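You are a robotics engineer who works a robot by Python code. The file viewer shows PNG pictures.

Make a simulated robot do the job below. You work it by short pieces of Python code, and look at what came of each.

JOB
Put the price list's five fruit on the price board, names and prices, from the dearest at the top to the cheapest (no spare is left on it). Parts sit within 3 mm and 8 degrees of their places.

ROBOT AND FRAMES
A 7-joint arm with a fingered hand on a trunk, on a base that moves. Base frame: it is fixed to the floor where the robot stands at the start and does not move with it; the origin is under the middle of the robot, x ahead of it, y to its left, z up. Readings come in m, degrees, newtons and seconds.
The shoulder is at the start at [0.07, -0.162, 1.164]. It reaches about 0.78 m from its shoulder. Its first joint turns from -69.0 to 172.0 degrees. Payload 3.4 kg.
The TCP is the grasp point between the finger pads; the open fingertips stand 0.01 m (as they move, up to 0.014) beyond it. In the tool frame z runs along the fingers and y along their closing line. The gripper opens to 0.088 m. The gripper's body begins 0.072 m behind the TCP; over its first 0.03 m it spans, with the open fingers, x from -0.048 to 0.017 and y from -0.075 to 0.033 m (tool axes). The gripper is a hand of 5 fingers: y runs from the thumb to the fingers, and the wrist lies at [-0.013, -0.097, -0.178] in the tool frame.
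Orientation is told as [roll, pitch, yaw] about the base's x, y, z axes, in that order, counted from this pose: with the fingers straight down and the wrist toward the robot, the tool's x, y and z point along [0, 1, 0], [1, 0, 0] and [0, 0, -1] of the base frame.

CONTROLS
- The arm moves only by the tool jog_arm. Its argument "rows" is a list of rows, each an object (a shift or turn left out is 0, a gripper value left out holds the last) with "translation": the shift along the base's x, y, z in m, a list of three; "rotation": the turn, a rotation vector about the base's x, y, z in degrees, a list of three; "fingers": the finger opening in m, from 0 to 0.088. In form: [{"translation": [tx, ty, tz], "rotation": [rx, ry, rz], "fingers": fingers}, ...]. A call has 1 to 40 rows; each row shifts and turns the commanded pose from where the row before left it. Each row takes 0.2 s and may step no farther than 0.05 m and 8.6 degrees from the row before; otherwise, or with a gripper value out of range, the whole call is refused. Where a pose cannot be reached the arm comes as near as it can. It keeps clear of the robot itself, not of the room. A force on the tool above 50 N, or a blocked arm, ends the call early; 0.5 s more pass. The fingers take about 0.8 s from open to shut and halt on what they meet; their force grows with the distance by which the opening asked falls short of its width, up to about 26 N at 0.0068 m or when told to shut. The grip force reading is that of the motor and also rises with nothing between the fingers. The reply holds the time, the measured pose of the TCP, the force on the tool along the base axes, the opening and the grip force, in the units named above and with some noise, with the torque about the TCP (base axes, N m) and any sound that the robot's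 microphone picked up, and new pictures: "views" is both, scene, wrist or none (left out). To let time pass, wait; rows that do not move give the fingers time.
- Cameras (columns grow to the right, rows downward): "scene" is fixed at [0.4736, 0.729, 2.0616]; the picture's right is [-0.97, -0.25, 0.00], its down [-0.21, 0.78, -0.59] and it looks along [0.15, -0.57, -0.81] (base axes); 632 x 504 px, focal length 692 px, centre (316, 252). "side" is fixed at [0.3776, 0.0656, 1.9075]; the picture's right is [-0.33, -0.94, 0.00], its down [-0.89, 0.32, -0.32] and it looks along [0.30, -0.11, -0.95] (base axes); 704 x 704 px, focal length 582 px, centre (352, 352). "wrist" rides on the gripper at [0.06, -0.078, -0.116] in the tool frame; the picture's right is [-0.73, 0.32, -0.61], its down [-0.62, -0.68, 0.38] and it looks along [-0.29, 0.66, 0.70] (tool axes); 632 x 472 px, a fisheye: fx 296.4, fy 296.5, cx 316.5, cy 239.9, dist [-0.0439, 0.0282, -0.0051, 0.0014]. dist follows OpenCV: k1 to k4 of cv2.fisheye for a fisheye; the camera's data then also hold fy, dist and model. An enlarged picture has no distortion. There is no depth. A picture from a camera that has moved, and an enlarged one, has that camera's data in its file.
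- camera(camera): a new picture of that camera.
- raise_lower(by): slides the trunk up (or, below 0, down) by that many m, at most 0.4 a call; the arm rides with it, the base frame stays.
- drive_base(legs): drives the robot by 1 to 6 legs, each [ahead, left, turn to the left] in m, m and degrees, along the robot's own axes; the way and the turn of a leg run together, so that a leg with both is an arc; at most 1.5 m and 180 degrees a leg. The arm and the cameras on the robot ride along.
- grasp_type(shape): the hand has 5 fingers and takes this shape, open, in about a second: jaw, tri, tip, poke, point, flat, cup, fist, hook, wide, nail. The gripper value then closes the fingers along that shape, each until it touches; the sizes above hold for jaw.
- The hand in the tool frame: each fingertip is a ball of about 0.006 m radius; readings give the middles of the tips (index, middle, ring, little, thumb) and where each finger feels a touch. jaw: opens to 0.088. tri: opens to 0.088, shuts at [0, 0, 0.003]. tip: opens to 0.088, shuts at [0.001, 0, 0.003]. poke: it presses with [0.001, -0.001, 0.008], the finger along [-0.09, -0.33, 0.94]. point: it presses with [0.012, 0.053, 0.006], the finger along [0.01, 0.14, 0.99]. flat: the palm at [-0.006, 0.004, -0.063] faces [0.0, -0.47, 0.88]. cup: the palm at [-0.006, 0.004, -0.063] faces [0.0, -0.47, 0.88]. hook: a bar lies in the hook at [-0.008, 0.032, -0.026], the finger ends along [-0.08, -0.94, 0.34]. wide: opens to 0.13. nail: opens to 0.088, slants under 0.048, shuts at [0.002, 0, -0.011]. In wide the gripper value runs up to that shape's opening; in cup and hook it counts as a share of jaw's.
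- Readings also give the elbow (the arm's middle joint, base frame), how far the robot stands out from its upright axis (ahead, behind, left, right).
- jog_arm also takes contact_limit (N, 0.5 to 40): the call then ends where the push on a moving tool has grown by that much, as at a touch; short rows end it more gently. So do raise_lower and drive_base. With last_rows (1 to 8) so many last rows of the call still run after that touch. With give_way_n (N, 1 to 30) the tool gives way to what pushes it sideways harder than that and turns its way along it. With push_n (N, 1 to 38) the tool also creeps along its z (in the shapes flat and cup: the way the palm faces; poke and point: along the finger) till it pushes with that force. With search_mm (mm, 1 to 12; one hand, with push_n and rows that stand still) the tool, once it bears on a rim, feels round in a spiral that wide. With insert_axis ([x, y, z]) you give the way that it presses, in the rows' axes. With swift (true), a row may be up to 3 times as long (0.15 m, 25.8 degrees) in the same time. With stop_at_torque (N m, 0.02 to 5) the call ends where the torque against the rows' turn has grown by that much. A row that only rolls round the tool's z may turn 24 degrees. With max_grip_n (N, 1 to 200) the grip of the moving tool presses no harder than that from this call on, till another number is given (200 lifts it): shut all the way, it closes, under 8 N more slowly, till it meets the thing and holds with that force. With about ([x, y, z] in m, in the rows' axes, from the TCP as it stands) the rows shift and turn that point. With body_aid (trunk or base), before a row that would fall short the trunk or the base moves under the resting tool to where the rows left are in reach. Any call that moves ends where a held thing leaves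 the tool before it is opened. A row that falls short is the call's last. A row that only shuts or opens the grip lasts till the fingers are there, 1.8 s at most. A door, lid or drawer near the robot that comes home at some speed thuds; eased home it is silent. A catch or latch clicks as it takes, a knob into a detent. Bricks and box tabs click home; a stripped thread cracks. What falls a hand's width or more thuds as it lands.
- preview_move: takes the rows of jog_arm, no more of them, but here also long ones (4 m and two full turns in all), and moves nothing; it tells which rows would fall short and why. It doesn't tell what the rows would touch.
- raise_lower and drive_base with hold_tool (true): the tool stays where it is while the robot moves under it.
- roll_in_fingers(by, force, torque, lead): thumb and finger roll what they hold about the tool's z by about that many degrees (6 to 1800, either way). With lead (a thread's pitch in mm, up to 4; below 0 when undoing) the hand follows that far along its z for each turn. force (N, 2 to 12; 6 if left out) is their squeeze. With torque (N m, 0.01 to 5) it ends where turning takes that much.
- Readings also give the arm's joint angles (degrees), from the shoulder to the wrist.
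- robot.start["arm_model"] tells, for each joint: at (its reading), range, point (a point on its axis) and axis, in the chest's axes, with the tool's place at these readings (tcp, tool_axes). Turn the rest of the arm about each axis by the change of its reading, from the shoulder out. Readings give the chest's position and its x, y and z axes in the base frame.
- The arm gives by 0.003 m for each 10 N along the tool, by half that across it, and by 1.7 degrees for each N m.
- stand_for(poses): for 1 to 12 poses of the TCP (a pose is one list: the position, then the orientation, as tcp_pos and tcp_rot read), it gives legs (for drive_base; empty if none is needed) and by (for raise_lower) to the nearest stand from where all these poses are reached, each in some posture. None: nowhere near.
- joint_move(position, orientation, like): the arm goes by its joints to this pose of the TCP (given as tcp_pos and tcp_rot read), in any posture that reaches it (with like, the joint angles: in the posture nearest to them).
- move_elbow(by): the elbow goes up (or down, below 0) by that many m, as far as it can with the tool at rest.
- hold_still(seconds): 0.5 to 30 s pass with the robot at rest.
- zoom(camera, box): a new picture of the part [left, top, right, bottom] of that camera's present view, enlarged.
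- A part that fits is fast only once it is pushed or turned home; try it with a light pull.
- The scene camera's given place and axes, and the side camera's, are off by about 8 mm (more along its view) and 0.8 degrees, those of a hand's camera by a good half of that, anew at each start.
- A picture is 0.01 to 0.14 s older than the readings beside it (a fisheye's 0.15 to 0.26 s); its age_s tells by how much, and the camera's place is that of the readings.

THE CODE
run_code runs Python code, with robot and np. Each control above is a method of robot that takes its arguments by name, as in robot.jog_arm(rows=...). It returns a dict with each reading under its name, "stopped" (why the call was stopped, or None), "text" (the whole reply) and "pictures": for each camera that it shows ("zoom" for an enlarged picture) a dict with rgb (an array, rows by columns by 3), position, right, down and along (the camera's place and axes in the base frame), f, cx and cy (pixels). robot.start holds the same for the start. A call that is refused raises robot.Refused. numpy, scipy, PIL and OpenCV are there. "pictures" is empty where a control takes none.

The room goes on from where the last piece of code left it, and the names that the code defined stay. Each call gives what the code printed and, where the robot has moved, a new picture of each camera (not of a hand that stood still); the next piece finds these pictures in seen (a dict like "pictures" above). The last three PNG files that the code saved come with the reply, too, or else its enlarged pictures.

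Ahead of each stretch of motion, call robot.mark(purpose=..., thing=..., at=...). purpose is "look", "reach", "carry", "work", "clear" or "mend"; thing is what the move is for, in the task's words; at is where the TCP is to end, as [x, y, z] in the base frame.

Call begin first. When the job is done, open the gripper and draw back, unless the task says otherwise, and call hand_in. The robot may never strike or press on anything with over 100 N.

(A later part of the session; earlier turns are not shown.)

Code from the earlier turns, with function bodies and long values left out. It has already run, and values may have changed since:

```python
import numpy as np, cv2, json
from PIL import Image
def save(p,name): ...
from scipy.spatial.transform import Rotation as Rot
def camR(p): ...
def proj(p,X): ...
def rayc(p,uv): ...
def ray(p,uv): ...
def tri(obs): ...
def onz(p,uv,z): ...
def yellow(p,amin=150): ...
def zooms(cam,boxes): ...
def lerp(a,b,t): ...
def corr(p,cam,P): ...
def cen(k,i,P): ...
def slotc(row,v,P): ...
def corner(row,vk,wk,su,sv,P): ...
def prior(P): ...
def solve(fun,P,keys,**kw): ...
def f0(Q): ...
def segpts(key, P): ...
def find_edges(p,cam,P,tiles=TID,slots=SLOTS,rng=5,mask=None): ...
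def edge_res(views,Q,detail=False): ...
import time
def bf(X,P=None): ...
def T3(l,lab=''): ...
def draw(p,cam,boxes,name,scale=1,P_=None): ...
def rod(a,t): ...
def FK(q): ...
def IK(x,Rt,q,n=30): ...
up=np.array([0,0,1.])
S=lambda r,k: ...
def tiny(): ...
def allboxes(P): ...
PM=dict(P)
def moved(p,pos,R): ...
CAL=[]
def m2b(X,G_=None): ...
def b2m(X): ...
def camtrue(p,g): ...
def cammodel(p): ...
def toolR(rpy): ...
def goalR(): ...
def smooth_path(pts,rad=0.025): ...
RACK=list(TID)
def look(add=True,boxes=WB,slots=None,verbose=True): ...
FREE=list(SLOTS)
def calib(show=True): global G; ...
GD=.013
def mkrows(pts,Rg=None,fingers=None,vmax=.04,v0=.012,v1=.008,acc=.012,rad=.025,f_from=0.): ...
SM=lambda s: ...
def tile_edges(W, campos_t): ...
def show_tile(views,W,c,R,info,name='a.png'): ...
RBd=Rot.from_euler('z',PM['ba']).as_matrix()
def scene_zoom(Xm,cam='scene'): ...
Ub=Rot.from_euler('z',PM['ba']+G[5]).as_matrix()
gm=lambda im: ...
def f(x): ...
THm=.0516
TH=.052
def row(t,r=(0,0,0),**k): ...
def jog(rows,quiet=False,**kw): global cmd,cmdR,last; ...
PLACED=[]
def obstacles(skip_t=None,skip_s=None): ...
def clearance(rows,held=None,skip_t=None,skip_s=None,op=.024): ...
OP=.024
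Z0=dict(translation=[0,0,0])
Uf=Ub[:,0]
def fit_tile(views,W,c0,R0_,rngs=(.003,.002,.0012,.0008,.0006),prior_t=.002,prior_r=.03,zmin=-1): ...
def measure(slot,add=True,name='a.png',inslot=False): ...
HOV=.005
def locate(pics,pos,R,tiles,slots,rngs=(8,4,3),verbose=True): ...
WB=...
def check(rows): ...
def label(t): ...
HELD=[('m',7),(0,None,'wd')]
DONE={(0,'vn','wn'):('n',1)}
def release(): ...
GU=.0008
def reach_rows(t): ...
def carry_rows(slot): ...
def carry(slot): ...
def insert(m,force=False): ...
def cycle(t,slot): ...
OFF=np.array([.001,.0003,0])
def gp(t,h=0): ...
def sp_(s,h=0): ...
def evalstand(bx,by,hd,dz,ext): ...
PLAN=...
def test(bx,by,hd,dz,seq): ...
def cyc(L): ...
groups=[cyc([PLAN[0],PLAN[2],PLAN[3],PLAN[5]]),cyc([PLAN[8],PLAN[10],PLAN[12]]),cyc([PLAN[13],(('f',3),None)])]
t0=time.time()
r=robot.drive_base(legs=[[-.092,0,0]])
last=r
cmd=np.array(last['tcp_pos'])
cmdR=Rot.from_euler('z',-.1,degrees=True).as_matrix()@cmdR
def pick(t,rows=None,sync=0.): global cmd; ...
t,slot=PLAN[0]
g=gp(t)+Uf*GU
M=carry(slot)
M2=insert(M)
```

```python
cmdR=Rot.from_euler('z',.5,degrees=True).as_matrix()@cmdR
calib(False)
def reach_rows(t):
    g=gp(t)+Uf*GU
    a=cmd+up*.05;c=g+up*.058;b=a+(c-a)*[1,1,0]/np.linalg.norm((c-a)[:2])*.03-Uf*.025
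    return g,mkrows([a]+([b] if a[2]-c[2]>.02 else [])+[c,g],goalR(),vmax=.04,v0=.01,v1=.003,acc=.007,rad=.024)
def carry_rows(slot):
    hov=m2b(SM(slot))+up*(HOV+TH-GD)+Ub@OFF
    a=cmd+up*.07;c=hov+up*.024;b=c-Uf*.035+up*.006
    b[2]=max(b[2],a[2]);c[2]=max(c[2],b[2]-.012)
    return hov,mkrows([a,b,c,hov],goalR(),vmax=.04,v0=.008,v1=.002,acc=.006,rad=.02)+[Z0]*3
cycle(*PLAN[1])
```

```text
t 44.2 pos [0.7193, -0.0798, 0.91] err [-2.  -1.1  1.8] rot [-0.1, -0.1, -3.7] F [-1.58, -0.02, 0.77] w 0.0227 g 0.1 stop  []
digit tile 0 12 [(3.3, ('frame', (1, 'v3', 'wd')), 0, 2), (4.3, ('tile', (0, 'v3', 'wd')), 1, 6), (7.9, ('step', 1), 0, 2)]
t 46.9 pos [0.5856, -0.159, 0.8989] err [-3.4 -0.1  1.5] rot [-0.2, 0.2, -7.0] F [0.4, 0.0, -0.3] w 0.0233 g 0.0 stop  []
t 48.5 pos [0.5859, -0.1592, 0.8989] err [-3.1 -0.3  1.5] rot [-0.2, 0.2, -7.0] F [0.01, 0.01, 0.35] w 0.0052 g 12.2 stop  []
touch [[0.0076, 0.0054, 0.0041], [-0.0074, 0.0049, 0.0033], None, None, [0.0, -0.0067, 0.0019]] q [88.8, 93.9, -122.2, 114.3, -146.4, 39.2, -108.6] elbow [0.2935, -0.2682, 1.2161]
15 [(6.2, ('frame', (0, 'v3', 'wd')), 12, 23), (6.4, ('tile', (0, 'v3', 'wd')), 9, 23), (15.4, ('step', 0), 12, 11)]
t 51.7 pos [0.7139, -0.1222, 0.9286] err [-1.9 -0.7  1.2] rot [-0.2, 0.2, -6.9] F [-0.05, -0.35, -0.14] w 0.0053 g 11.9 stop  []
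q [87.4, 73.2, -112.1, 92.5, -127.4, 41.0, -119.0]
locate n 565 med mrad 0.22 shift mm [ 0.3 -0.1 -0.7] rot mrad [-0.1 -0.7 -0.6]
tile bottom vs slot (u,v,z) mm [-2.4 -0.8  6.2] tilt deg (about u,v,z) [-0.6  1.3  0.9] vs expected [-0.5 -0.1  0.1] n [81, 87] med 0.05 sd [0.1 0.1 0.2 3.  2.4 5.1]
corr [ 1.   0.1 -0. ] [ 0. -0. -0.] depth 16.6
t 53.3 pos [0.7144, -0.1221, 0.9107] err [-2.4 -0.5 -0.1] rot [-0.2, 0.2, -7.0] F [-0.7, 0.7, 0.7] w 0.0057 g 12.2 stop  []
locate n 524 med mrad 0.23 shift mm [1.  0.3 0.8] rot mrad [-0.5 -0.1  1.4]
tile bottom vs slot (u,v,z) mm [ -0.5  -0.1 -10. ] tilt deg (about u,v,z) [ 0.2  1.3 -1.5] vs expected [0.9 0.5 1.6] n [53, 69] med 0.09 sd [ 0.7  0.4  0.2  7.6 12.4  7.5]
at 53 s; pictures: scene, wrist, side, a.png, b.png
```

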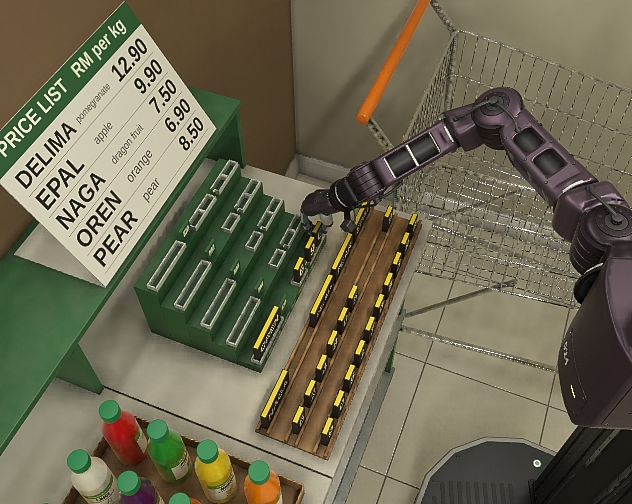

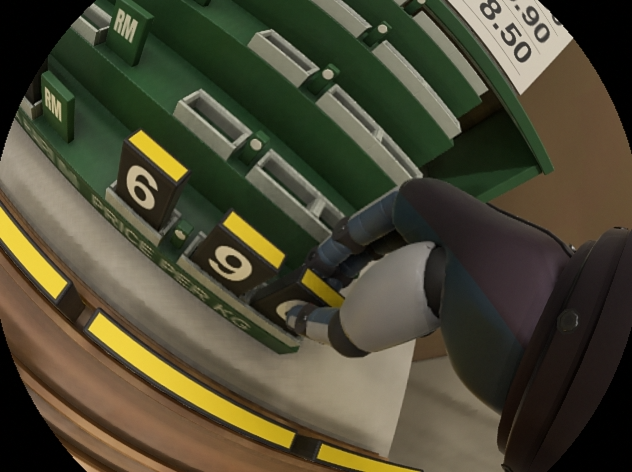

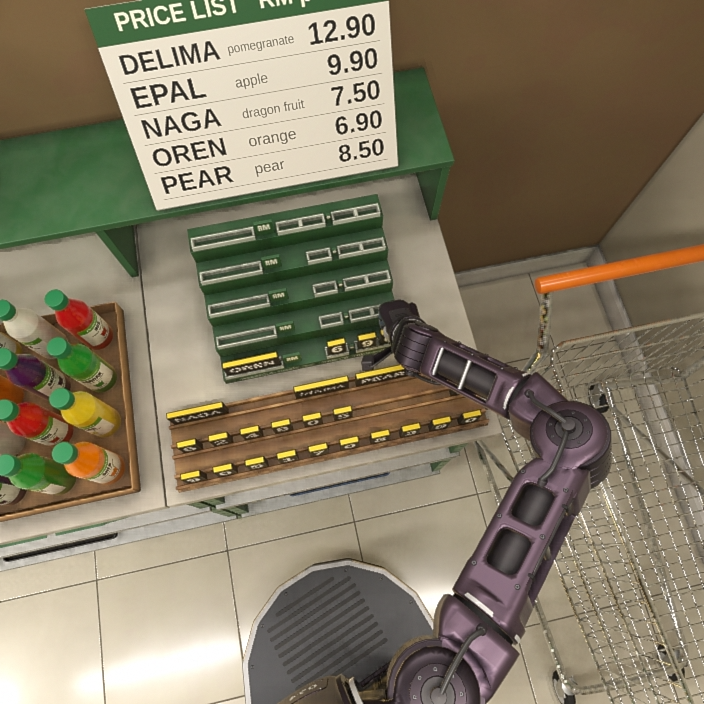

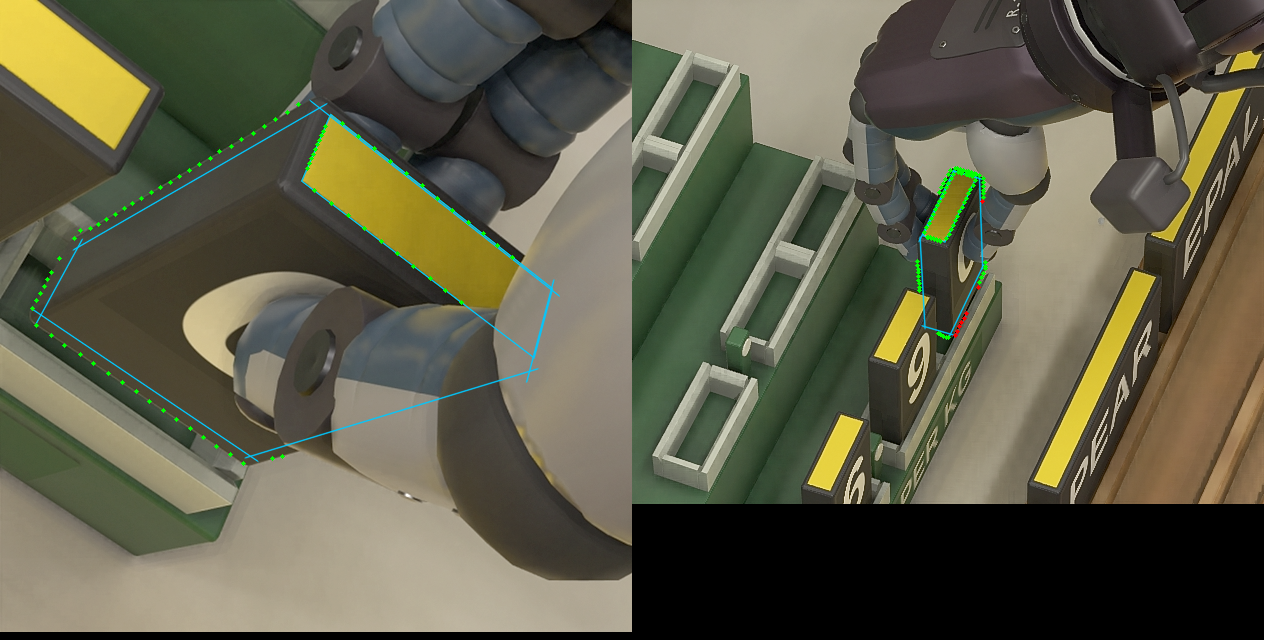

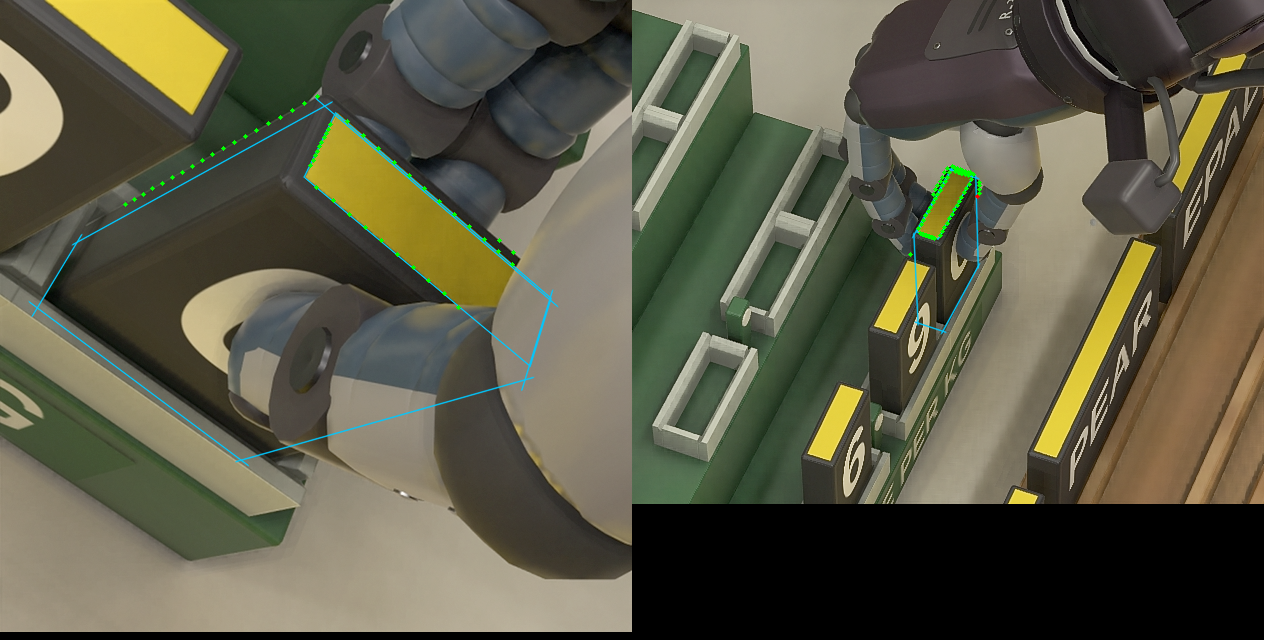

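```python
cmd=cmd+np.array([-.0019,-.0006,.001])
def release():
    global cmd
    t,s=HELD
    robot.mark(purpose='clear',thing=label(t),at=list(map(float,cmd+up*.04)))
    r=jog([dict(fingers=OP)]);PLACED.append(s);FREE.remove(s);DONE[s]=t;HELD.clear();cmd=cmd+(r['tcp_pos']-cmd)*.2
def insert(m,force=False,stage=0):
    c,Rt_,info,d,rv=m;t,slot=HELD
    assert force or (sum(info['n'])>90 and min(info['n'])>25 and info['med']<.13 and np.abs(d[:2]).max()<.005 and np.abs(rv).max()<5),'check fit'
    err=Ub.T@(last['tcp_pos']-cmd);ds=(d-(.5 if stage==0 else .25)*err*[1,1,0])*1000
    rot=-rv*(np.abs(rv)>(.6 if t[0]=='n' else 1.5))*(1 if stage==0 else .7);arm=np.cross(np.radians(rot),[0,0,-(TH-GD)*1000])
    tr=-ds*[1,1,0]-arm;depth=ds[2]+11.2-err[2]*1000*.5
    if stage==0 and (np.abs(ds[:2]).max()>1.2 or np.abs(err[:2]).max()>.0013 or np.abs(rot).max()>(1 if t[0]=='n' else 2.5)) and ds[2]>3.5:
        z0=ds[2]-2.2;print('corr0',np.round(tr,1),np.round(rot,1))
        jog([row(tr/2-[0,0,z0/2],rot/2)]*2+[Z0]*2,contact_limit=4)
        return insert(measure(slot,add=False,name='a.png'),force,1)
    z0=max(.5,min(2.,ds[2]-1.5));rem=depth-z0
    rows=[row(tr-[0,0,z0],rot)]+[row((0,0,-rem*k)) for k in(.15,.2,.3,.25,.1)]+[Z0];print('corr',np.round(tr,1),np.round(rot,1),'depth',round(depth,1))
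    r=jog(rows,contact_limit=4)
    return measure(slot,add=False,inslot=True,name='b.png')
def cycle(t,slot):
    if HELD: release()
    pick(t,sync=.25);m=carry(slot);globals()['M']=m;globals()['M2']=insert(m)
cycle(*PLAN[2])
```

```text
t 54.7 pos [0.7139, -0.1219, 0.9111] err [-1.   0.3 -0.7] rot [-0.2, 0.2, -6.9] F [-0.68, 0.4, 0.07] w 0.025 g 0.1 stop  []
name plate NAGA 17 [(5.3, ('frame', (1, 'v4', 'wd')), 0, 2), (5.5, ('tile', (0, 'v4', 'wd')), 1, 6), (11.4, ('step', 1), 0, 2)]
t 58.4 pos [0.697, 0.2517, 0.8967] err [ 1.9  1.9 -0.8] rot [-0.1, 0.0, -7.1] F [0.6, 0.1, -0.5] w 0.0252 g 0.1 stop  []
t 59.8 pos [0.6971, 0.2515, 0.8965] err [ 2.   1.7 -1. ] rot [-0.1, 0.0, -7.1] F [-0.26, 0.04, 0.41] w 0.0063 g 12.5 stop  []
touch [[0.0084, 0.0023, 0.0042], [-0.007, 0.0031, 0.0029], None, None, [0.0011, -0.0086, 0.0028]] q [87.3, 17.5, -118.7, 85.9, -131.9, 66.0, -72.4] elbow [0.5349, 0.0327, 1.2041]
16 [(5.9, ('RM', 1), 13, 25), (15.4, ('step', 1), 13, 11), (19.4, ('tile', (0, 'vn', 'wn')), 6, 11)]
t 63.8 pos [0.7952, 0.1237, 0.9654] err [ 0.3 -2.1  1.8] rot [-0.1, 0.0, -7.1] F [-0.07, -0.15, -0.83] w 0.0046 g 12.0 stop  []
q [94.0, 32.8, -116.4, 75.9, -120.3, 54.1, -100.3]
locate n 198 med mrad 0.12 shift mm [1.5 0.3 0.2] rot mrad [-0.6  1.2  0.7]
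tile bottom vs slot (u,v,z) mm [-0.7 -1.8  8.1] tilt deg (about u,v,z) [-1.3 -0.   3.5] vs expected [-1.3 -0.   1.3] n [164, 138] med 0.1 sd [0.1 0.1 0.2 2.6 1.9 1.7]
corr0 [ 1.  -0.1 -0. ] [ 1.3  0.  -3.5]
t 65.0 pos [0.7951, 0.1251, 0.9593] err [-0.8 -0.5  1.7] rot [1.1, -0.1, -10.5] F [0.13, 0.08, -0.06] w 0.0044 g 11.8 stop  []
locate n 204 med mrad 0.14 shift mm [-0.9  0.5  0.9] rot mrad [-0.7  0.  -0.1]
tile bottom vs slot (u,v,z) mm [-0.3  0.   0.5] tilt deg (about u,v,z) [ 1.3  0.5 -1.5] vs expected [-0.7 -0.3 -0.3] n [182, 169] med 0.05 sd [0.1 0.1 0.2 2.  1.5 1.3]
corr [ 0.1  0.4 -0. ] [-0.9 -0.   1. ] depth 10.9
t 66.8 pos [0.7948, 0.1259, 0.9463] err [-1.2 -0.1 -0.5] rot [0.3, -0.2, -9.7] F [-0.2, 1.0, 0.0] w 0.0047 g 12.0 stop  []
locate n 189 med mrad 0.14 shift mm [0.  1.7 1.3] rot mrad [-1.3  0.6 -0.2]
tile bottom vs slot (u,v,z) mm [ -0.7  -0.4 -10.9] tilt deg (about u,v,z) [0.1 0.5 0. ] vs expected [-0.8 -0.9  1.2] n [119, 101] med 0.04 sd [0.3 0.2 0.2 3.5 6.  1.9]
at 67 s; pictures: scene, wrist, side, a.png, b.png
```

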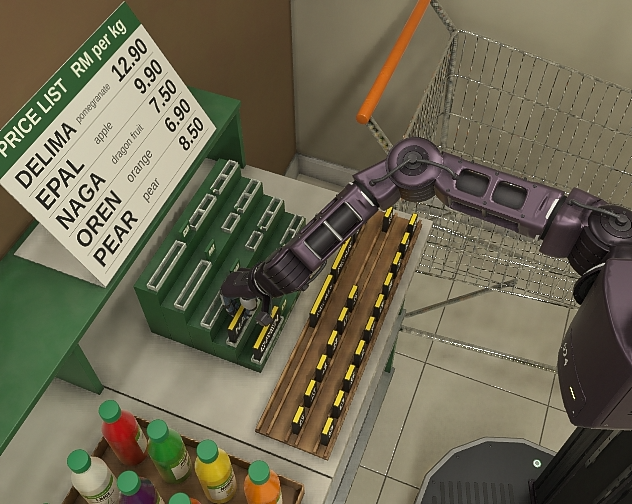

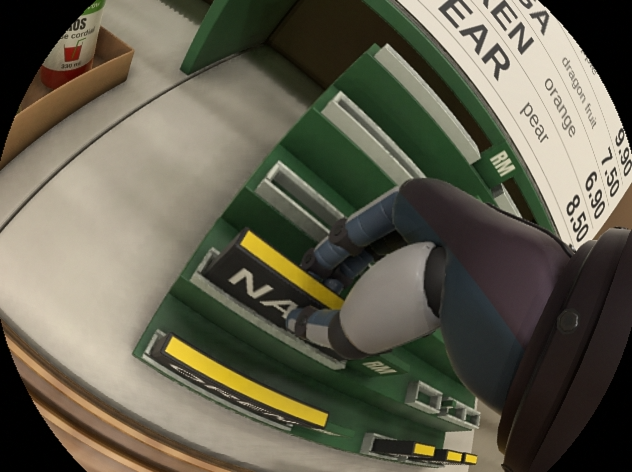

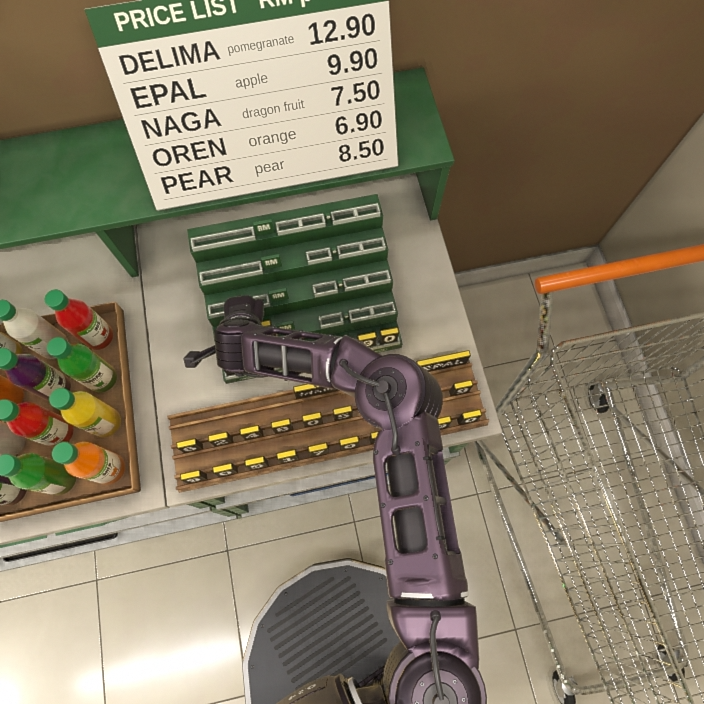

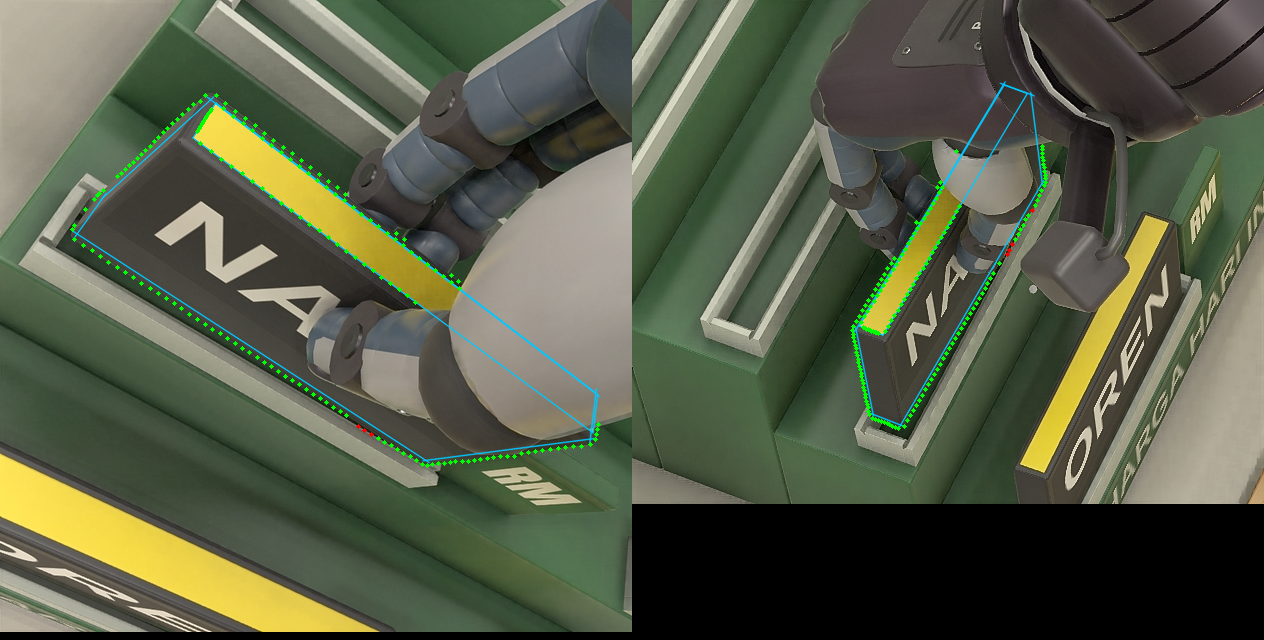

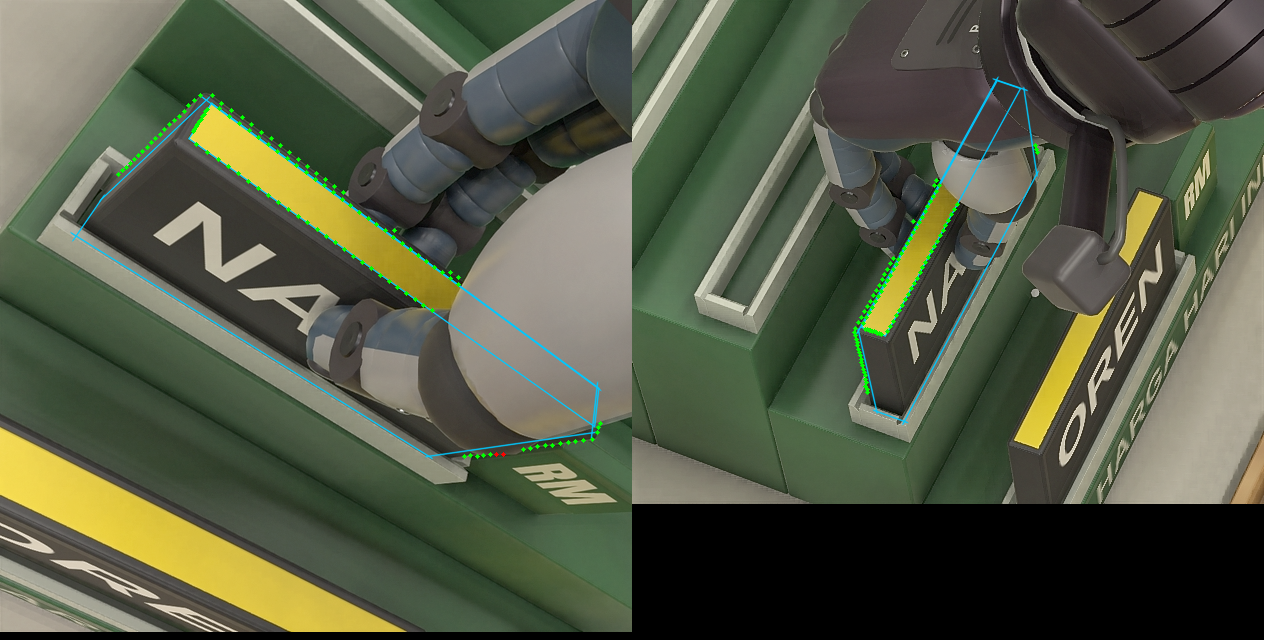

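```python
def cen(k,i,P): return np.array([P[f'{k}{i}x'],P[f'{k}{i}y'],P.get(f'{k}{i}z',P['zt'])])
SURV={}
def survey(slots=None,verbose=True):
    for s in (slots if slots is not None else [s for s in PLACED if s not in SURV]):
        t=DONE[s];k,i=t;Q=dict(PM);top=SM(s)+up*(THm-PM['h'])
        Q[f'{k}{i}x'],Q[f'{k}{i}y'],Q[f'{k}{i}z']=top;Q[f'{k}{i}a']=PM['ba'];keys=[f'{k}{i}{c}' for c in 'xyza']
        V=[dict(p=scene_zoom(top,c),cam='none',sig=4e-4) for c in('scene','side')]
        for rng in(9,4):
            for v in V: v['E']=find_edges(v['p'],'none',Q,[t],[],rng=rng);v.pop('idx',None)
            if not any(v['E'] for v in V): break
            Q,sol=solve(lambda Q:np.r_[edge_res(V,Q),(Q[keys[2]]-top[2])/.001,(Q[keys[0]]-top[0])/.005,(Q[keys[1]]-top[1])/.005],Q,keys,loss='soft_l1')
        ne=[len(v['E']) for v in V];d=RBd.T@(cen(k,i,Q)-top)*1000;a=np.degrees(Q[keys[3]]-PM['ba'])
        if verbose: print(' survey',s[:2],label(t),'top off mm',np.round(d,1),'yaw',round(a,1),'edges',ne)
        if max(ne)>=4:
            for kk in keys: PM[kk]=Q[kk]
            SURV[s]=(d,a,ne)
def look(add=True,boxes=None,slots=None,verbose=True):
    pics=zooms('wrist',boxes or WB);pos,R=cammodel(pics[0])
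    pos2,R2=locate(pics,pos,R,RACK+[DONE[s] for s in SURV],FREE if slots is None else slots,verbose=verbose)
    if verbose: print('shift mm',np.round((pos2-pos)*1000,1),'rot mrad',np.round(Rot.from_matrix(R2.T@R).as_rotvec()*1000,1))
    if add: CAL.append(({k:v for k,v in pics[0].items() if k!='rgb'},pos2,R2))
    return pics,pos2,R2
def cycle(t,slot):
    if HELD: release()
    pick(t,sync=.25);survey();m=carry(slot);globals()['M']=m;globals()['M2']=insert(m)
cycle(*PLAN[3])
```

```text
t 68.4 pos [0.7941, 0.1259, 0.9474] err [-1.9 -0.1  0.6] rot [0.3, -0.2, -9.7] F [-0.57, 0.25, 0.41] w 0.0253 g 0.0 stop  []
digit tile 7 14 [(3.4, ('frame', (2, 'vn', 'wn')), 0, 2), (3.8, ('tile', (1, 'vn', 'wn')), 1, 6), (9.7, ('step', 2), 0, 2)]
t 71.5 pos [0.5604, 0.0662, 0.8986] err [-1.1 -0.1  1.2] rot [0.1, 0.1, -6.9] F [0.4, -1.1, -0.7] w 0.0246 g 0.0 stop  []
t 73.1 pos [0.5614, 0.068, 0.8986] err [-0.1  1.7  1.2] rot [0.1, 0.1, -7.0] F [0.05, -0.01, 0.26] w 0.0059 g 12.2 stop  []
touch [[0.007, 0.0032, 0.0038], [-0.0085, 0.0044, 0.0035], None, None, [-0.0006, -0.0091, 0.0025]] q [88.5, 55.0, -128.5, 132.5, -156.7, 76.5, -62.2] elbow [0.4672, -0.1543, 1.2084]
 survey (0, 'vn') name plate OREN top off mm [-0.1  0.4 -0.1] yaw 0.5 edges [4, 4]
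 survey (0, None) digit tile 6 top off mm [ 0.1  0.4 -0.1] yaw 1.2 edges [4, 4]
 survey (0, 'v3') digit tile 9 top off mm [-0.5 -0.4 -0.1] yaw 0.0 edges [4, 4]
 survey (0, 'v4') digit tile 0 top off mm [-0.  -0.3 -0.1] yaw -1.1 edges [4, 4]
 survey (1, 'vn') name plate NAGA top off mm [-0.5 -0.5 -0.1] yaw 0.0 edges [4, 4]
18 [(15.4, ('step', 1), 15, 11), (18.8, ('frame', (1, 'v3', 'wd')), 15, 11), (20.0, ('f', 3), 3, 23)]
t 76.8 pos [0.7761, -0.0288, 0.9636] err [0.6 1.3 0.1] rot [0.1, 0.1, -6.9] F [0.06, 0.22, 0.06] w 0.0055 g 12.2 stop  []
q [98.4, 54.8, -121.4, 83.8, -119.2, 44.9, -113.0]
locate n 637 med mrad 0.16 shift mm [-0.8 -0.4 -0.3] rot mrad [-0.9  0.3 -1.2]
tile bottom vs slot (u,v,z) mm [-0.3 -0.9  4.2] tilt deg (about u,v,z) [-0.4  0.   2.2] vs expected [-0.6 -2.6 -0.9] n [79, 93] med 0.05 sd [0.1 0.2 0.2 2.9 2.1 5.1]
corr0 [ 0.5  1.6 -0. ] [ 0.  -0.  -2.2]
t 77.8 pos [0.7764, -0.0297, 0.9628] err [ 0.2 -1.1  1.2] rot [-0.2, 0.2, -9.1] F [-0.03, 0.59, 0.17] w 0.0055 g 11.8 stop  []
locate n 663 med mrad 0.15 shift mm [ 0.2  1.  -0.3] rot mrad [-0.   3.1  0.6]
tile bottom vs slot (u,v,z) mm [ 0.2 -0.2  3.1] tilt deg (about u,v,z) [-0.7  0.2 -1.1] vs expected [-0.4 -0.9 -1.1] n [83, 90] med 0.06 sd [0.1 0.2 0.3 2.9 2.2 5.2]
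corr [-0.2 -0.1 -0. ] [ 0. -0.  0.] depth 13.7
t 79.5 pos [0.7765, -0.0291, 0.9482] err [ 0.5 -0.5  0.3] rot [-0.2, 0.2, -9.0] F [-0.8, -0.2, 0.1] w 0.0051 g 11.8 stop  []
locate n 601 med mrad 0.16 shift mm [-0.6  0.2  0.4] rot mrad [-1.7  1.5  0.1]
tile bottom vs slot (u,v,z) mm [  0.5  -0.3 -11.9] tilt deg (about u,v,z) [-0.8  0.6 -0.8] vs expected [-0.2 -1.5 -1.7] n [50, 56] med 0.05 sd [0.4 0.4 0.3 8.6 8.9 7.5]
at 80 s; pictures: scene, wrist, side, a.png, b.png
```

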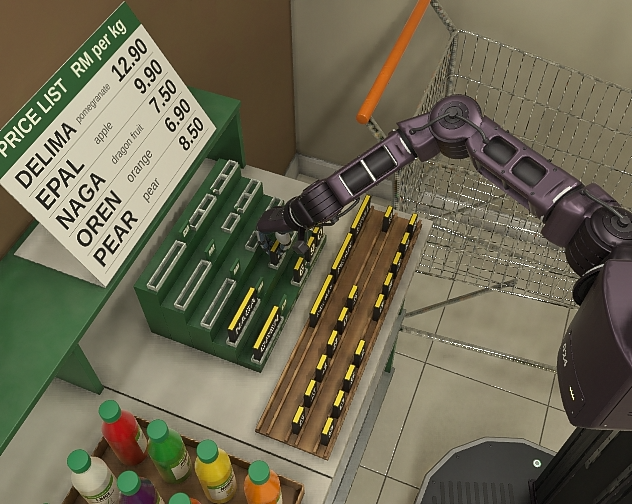

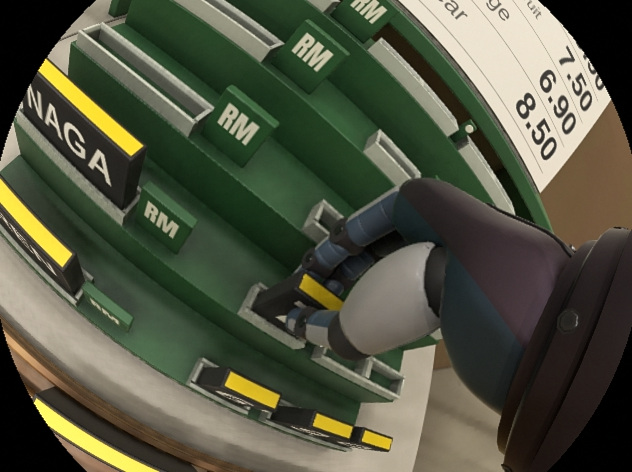

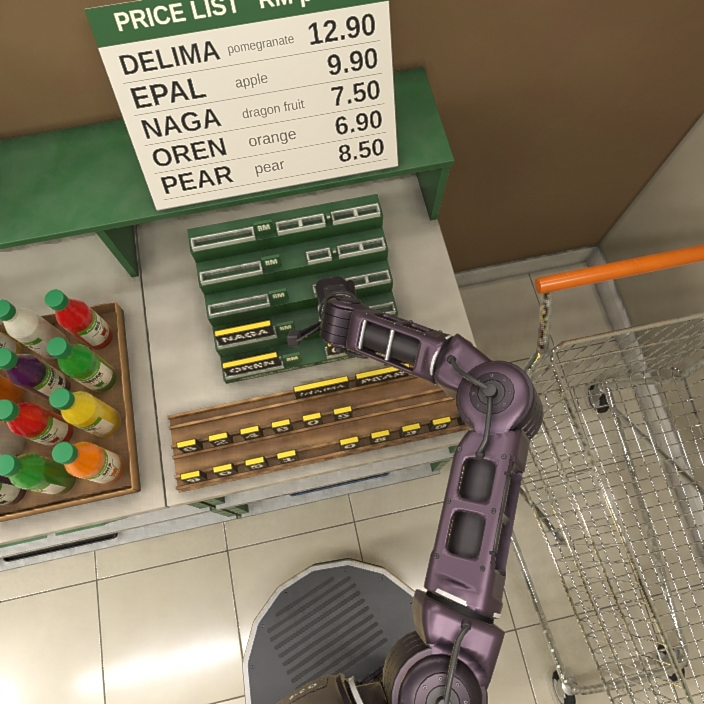

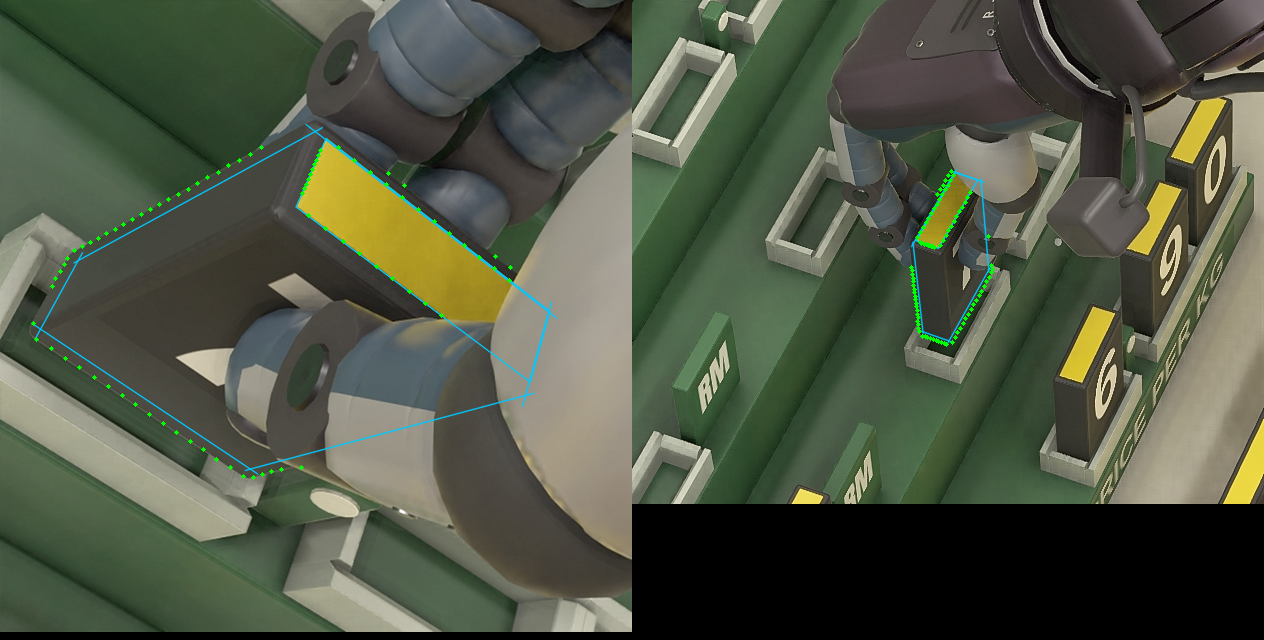

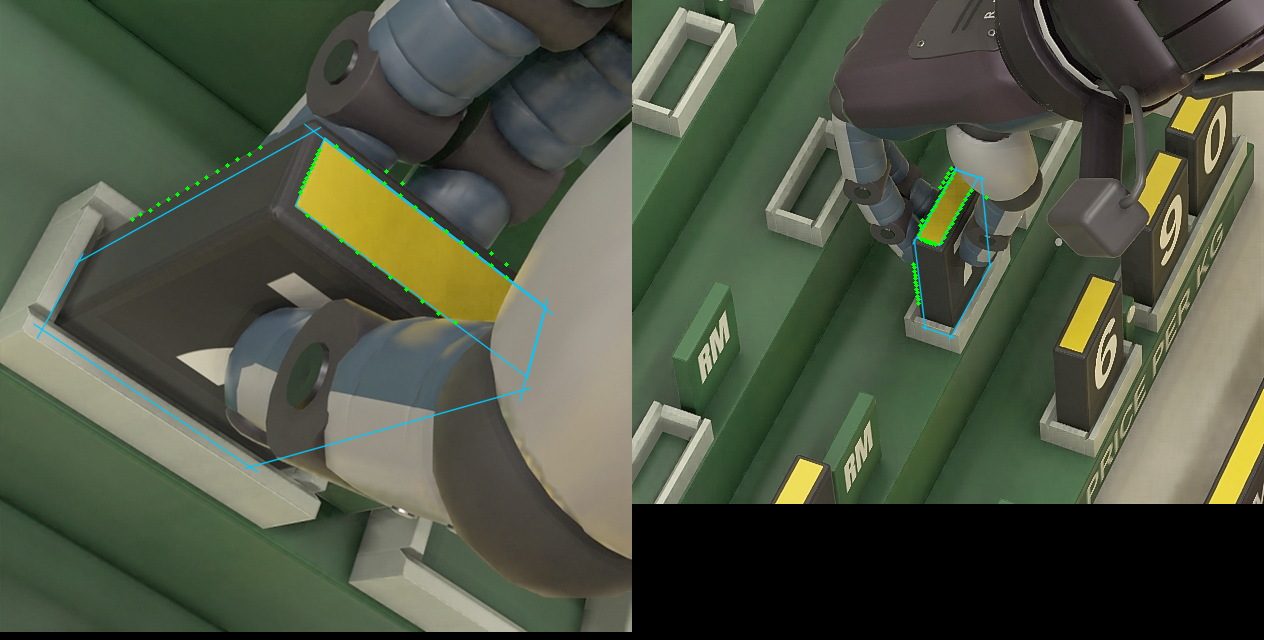

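```python
def cycle(t,slot):
    if HELD:
        assert M2[3][2]<-.0085 and np.abs(M2[4]).max()<4 and HELD[1] is not None,'not seated'
        release()
    print('=====',label(t),slot)
    pick(t,sync=.25);survey();m=carry(slot);globals()['M']=m;globals()['M2']=insert(m)
cycle(*PLAN[4]);cycle(*PLAN[5])
```

```text
t 81.1 pos [0.7766, -0.0304, 0.9487] err [ 0.6 -1.8  0.8] rot [-0.2, 0.1, -9.1] F [-1.19, 0.08, 0.26] w 0.0222 g 0.0 stop  []
===== digit tile 5 (1, 'v3', 'wd')
digit tile 5 12 [(4.0, ('tile', (1, None, 'wd')), 1, 6), (4.0, ('frame', (2, None, 'wd')), 0, 2), (10.1, ('step', 2), 0, 0)]
t 83.7 pos [0.6071, 0.0046, 0.8971] err [-2.2 -0.3 -0.3] rot [-0.4, -0.3, -7.0] F [0.1, -0.4, -0.8] w 0.023 g 0.0 stop  []
t 84.9 pos [0.6071, 0.0046, 0.8974] err [-2.2 -0.3  0. ] rot [-0.4, -0.3, -7.0] F [0.03, -0.09, -0.01] w 0.0067 g 12.4 stop  []
touch [[0.0076, 0.0047, 0.0036], [-0.0067, 0.0044, 0.0027], None, None, [0.0001, -0.0073, 0.0025]] q [87.7, 66.7, -123.7, 123.1, -154.7, 62.9, -77.9] elbow [0.425, -0.2019, 1.2112]
 survey (1, None) digit tile 7 top off mm [ 0.2  0.5 -0. ] yaw -0.7 edges [4, 4]
16 [(6.6, ('frame', (1, 'v4', 'wd')), 13, 11), (15.4, ('step', 1), 13, 11), (18.2, ('frame', (1, None, 'wd')), 13, 23)]
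t 88.2 pos [0.7704, -0.0873, 0.9627] err [ 1.8 -1.7 -0.8] rot [-0.4, -0.3, -7.0] F [-0.05, 0.4, -0.29] w 0.0055 g 12.0 stop  []
q [97.5, 61.4, -119.9, 82.0, -116.6, 41.8, -122.4]
locate n 747 med mrad 0.19 shift mm [-0.2 -0.2 -0.7] rot mrad [-0.1 -0.1 -1. ]
tile bottom vs slot (u,v,z) mm [ 2.8 -0.3  5. ] tilt deg (about u,v,z) [-1.1  0.5  3.9] vs expected [0.6 1.  0.9] n [87, 106] med 0.06 sd [0.1 0.2 0.2 3.  2.2 4.8]
corr0 [-1.8 -0.4 -0. ] [ 0.  -0.  -3.9]
t 89.4 pos [0.7676, -0.0864, 0.9598] err [ 0.8 -0.6 -0.9] rot [-0.1, 0.0, -11.0] F [-0.09, -0.18, -0.15] w 0.0055 g 12.0 stop  []
locate n 749 med mrad 0.21 shift mm [ 0.5  0.1 -0.4] rot mrad [-0.   0.   0.7]
tile bottom vs slot (u,v,z) mm [-0.  -0.2  1.4] tilt deg (about u,v,z) [-0.9  0.7 -0.2] vs expected [0.9 0.4 0.2] n [84, 96] med 0.06 sd [0.1 0.2 0.2 3.3 2.2 5.2]
corr [ 0.2  0.  -0. ] [ 0. -0.  0.] depth 13.1
t 91.0 pos [0.7678, -0.0883, 0.9492] err [ 0.8 -2.5  1.6] rot [0.0, -0.1, -10.9] F [0.8, 1.0, 1.8] w 0.0043 g 11.9 stop  []
locate n 731 med mrad 0.2 shift mm [ 1.   0.2 -0.8] rot mrad [-2.2  1.3  1.9]
tile bottom vs slot (u,v,z) mm [-1.  -2.4 -9.3] tilt deg (about u,v,z) [-1.2  0.3 -0.9] vs expected [-0.5 -0.1 -0. ] n [23, 32] med 0.05 sd [ 1.   1.4  0.4 23.6 20.4 13.3]
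t 92.6 pos [0.7671, -0.0863, 0.9488] err [ 0.1 -0.5  1.2] rot [-0.1, 0.0, -11.0] F [-0.15, -0.02, 0.58] w 0.025 g 0.1 stop  []
===== digit tile 0 (1, 'v4', 'wd')
digit tile 0 14 [(5.5, ('tile', (1, 'v3', 'wd')), 0, 0), (5.8, ('frame', (2, 'v3', 'wd')), 0, 2), (11.8, ('frame', (2, 'v4', 'wd')), 0, 3)]
t 96.4 pos [0.5565, 0.0094, 0.8963] err [ 1.8 -2.2 -1.1] rot [0.0, -0.1, -6.8] F [0.7, -0.4, -0.1] w 0.0249 g 0.0 stop  []
t 97.9 pos [0.5565, 0.0094, 0.8964] err [ 1.8 -2.2 -1. ] rot [-0.1, 0.0, -6.9] F [-0.01, 0.07, 0.26] w 0.007 g 12.1 stop  []
touch [[0.0068, 0.0044, 0.0026], [-0.0077, 0.0036, 0.0026], None, None, [-0.0008, -0.0086, 0.0021]] q [87.0, 69.3, -127.3, 133.9, -161.0, 70.0, -72.1] elbow [0.414, -0.2116, 1.2076]
 survey (1, 'v3') digit tile 5 top off mm [-0.4  0.5 -0.1] yaw -0.3 edges [4, 4]
18 [(6.2, ('frame', (1, 'v3', 'wd')), 15, 23), (6.3, ('tile', (1, 'v3', 'wd')), 11, 23), (15.4, ('step', 1), 15, 11)]
t 100.3 pos [0.6693, -0.0783, 0.9885] err [-0.9 -0.4  3.9] rot [0.0, 0.2, -6.7] F [-1.0, 0.3, 0.2] w 0.0001 g 7.5 stop stopped in row 10: the held thing left t []
Traceback (most recent call last):
  File "code47", line 8, in <module>
    cycle(*PLAN[4]);cycle(*PLAN[5])
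                    ~~~~~^^^^^^^^^^
  File "code47", line 7, in cycle
    pick(t,sync=.25);survey();m=carry(slot);globals()['M']=m;globals()['M2']=insert(m)
                                ~~~~~^^^^^^
  File "code39", line 51, in carry
    r=jog(rows);assert not r['stopped'];print('q',r['joint angles'])
                       ^^^^^^^^^^^^^^^^
AssertionError
at 101 s; pictures: scene, wrist, side, a.png, b.png
```

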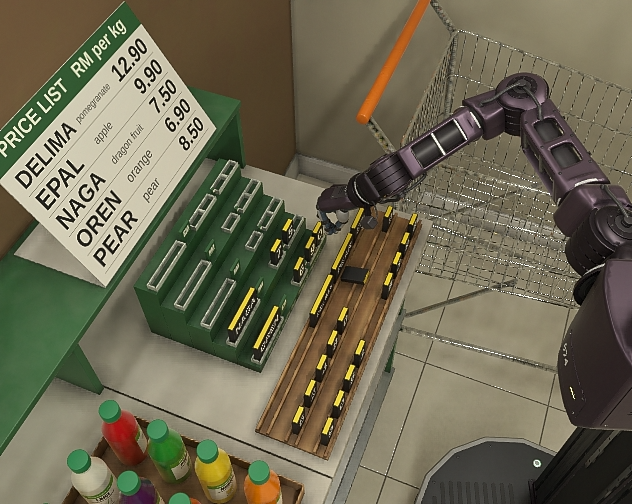

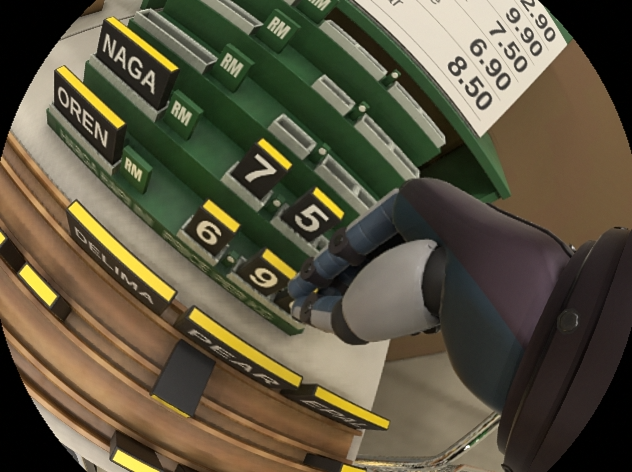

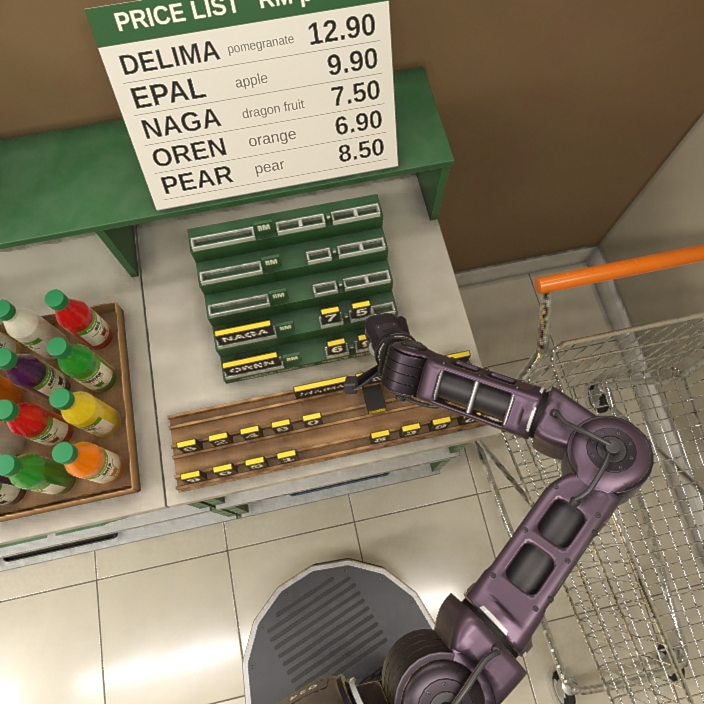

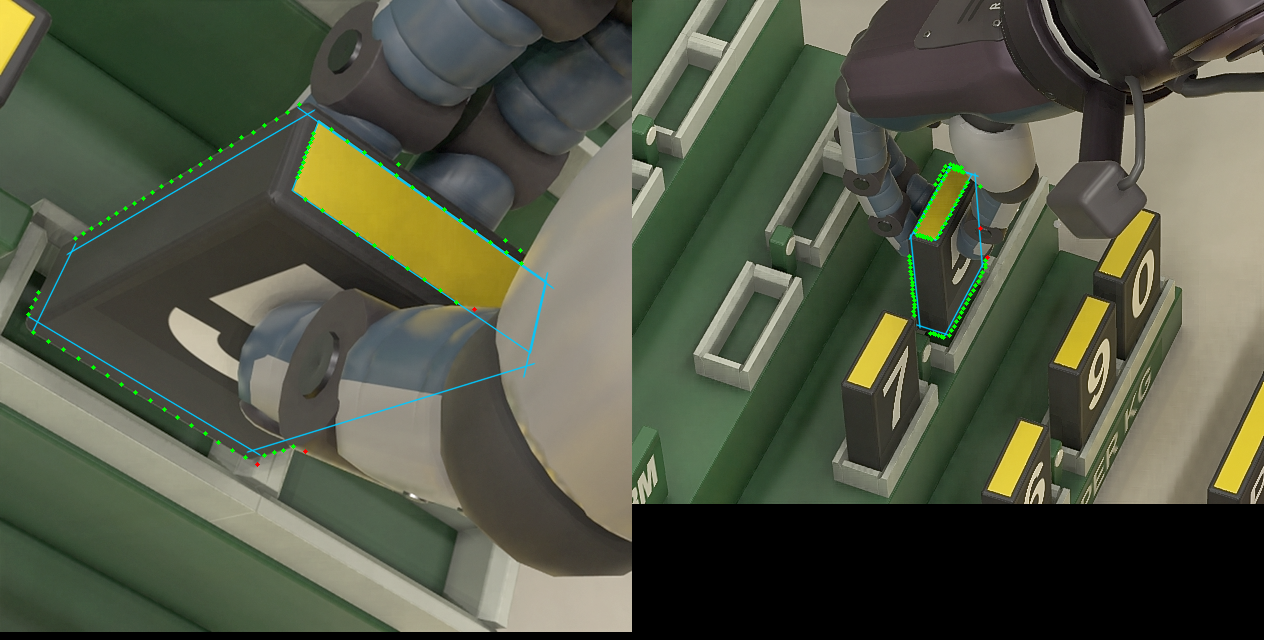

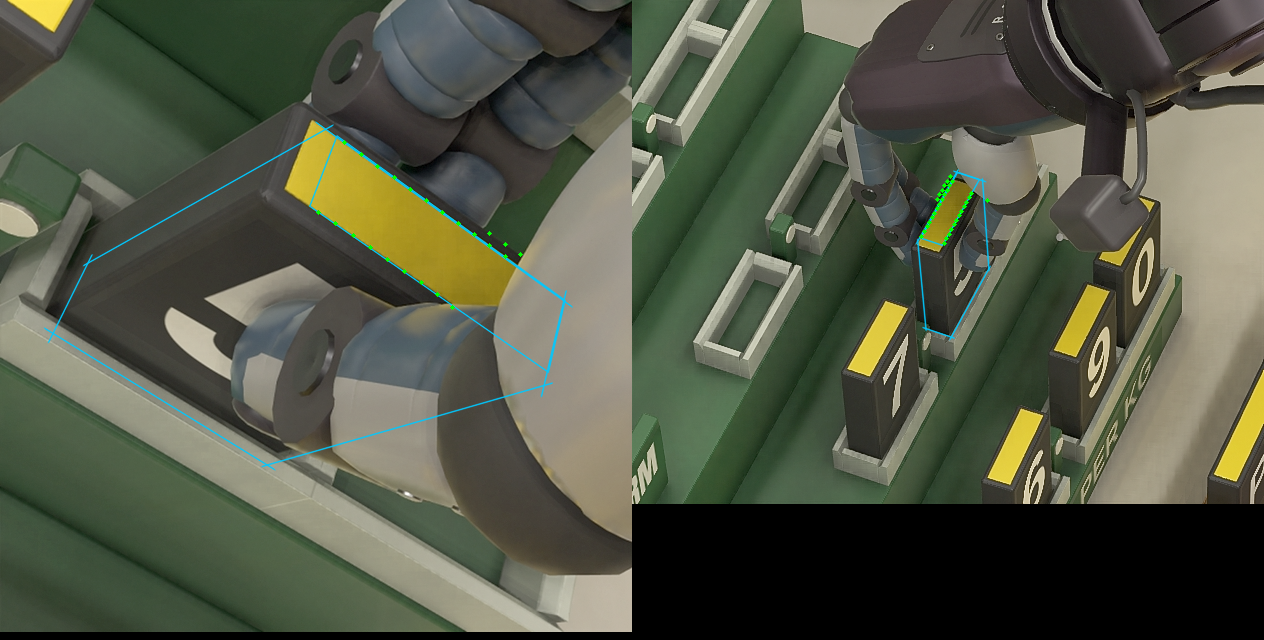

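```python
print(last['text'])
F1=corr(zooms('side',[[340,365,410,435]])[0],'side',PM);F2=corr(zooms('scene',[[315,240,400,308]])[0],'scene',PM)
pics,pos,R=look(add=False);F3=moved(zooms('wrist',[[130,320,240,430]])[0],pos,R)
Image.fromarray(gm(F1['rgb'])).save('a.png');Image.fromarray(cv2.resize(gm(F2['rgb']),None,fx=2,fy=2,interpolation=cv2.INTER_CUBIC)).save('b.png');Image.fromarray(gm(F3['rgb'])).save('c.png')
```

```text
t: 100.3
tcp_pos: [0.6693, -0.0783, 0.9885]
tcp_rot: [0.0, 0.2, -6.7]
ft_force: [-1.0, 0.3, 0.2]
torque: [-0.01, -0.02, 0.02]
gripper_width: 0.0001
grip_force: 7.5
shape: tri
fingertips: [[0.0071, 0.0028, 0.0042], [-0.0081, 0.003, 0.0028], [-0.0209, -0.006, -0.0471], [-0.0301, -0.0069, -0.0521], [0.0002, -0.0046, 0.0031]]
joint angles: [101.1, 78.4, -115.8, 111.6, -128.4, 56.0, -113.0]
elbow: [0.3738, -0.2371, 1.2332]
joints allow a turn about the tool's z of: [70.0, -30.0]
trunk travel left (down, up): [-0.716, 0.224]
robot x, y, heading: [0.1252, 0.1769, 12.1]
stands out: [0.515, 0.261, 0.261, 0.528]
chest position: [0.1236, 0.1777, 1.2306]
chest axes: [[0.9777, 0.2099, 0.0008], [-0.2099, 0.9777, 0.0017], [-0.0004, -0.0019, 1.0]]
stopped in row 10: the held thing left the tool; the commanded pose is now the measured one
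locate n 1302 med mrad 0.22 shift mm [-1.1  0.2  2.1] rot mrad [-1.4 -1.8 -0.8]
at 101 s; pictures: a.png, b.png, c.png
```

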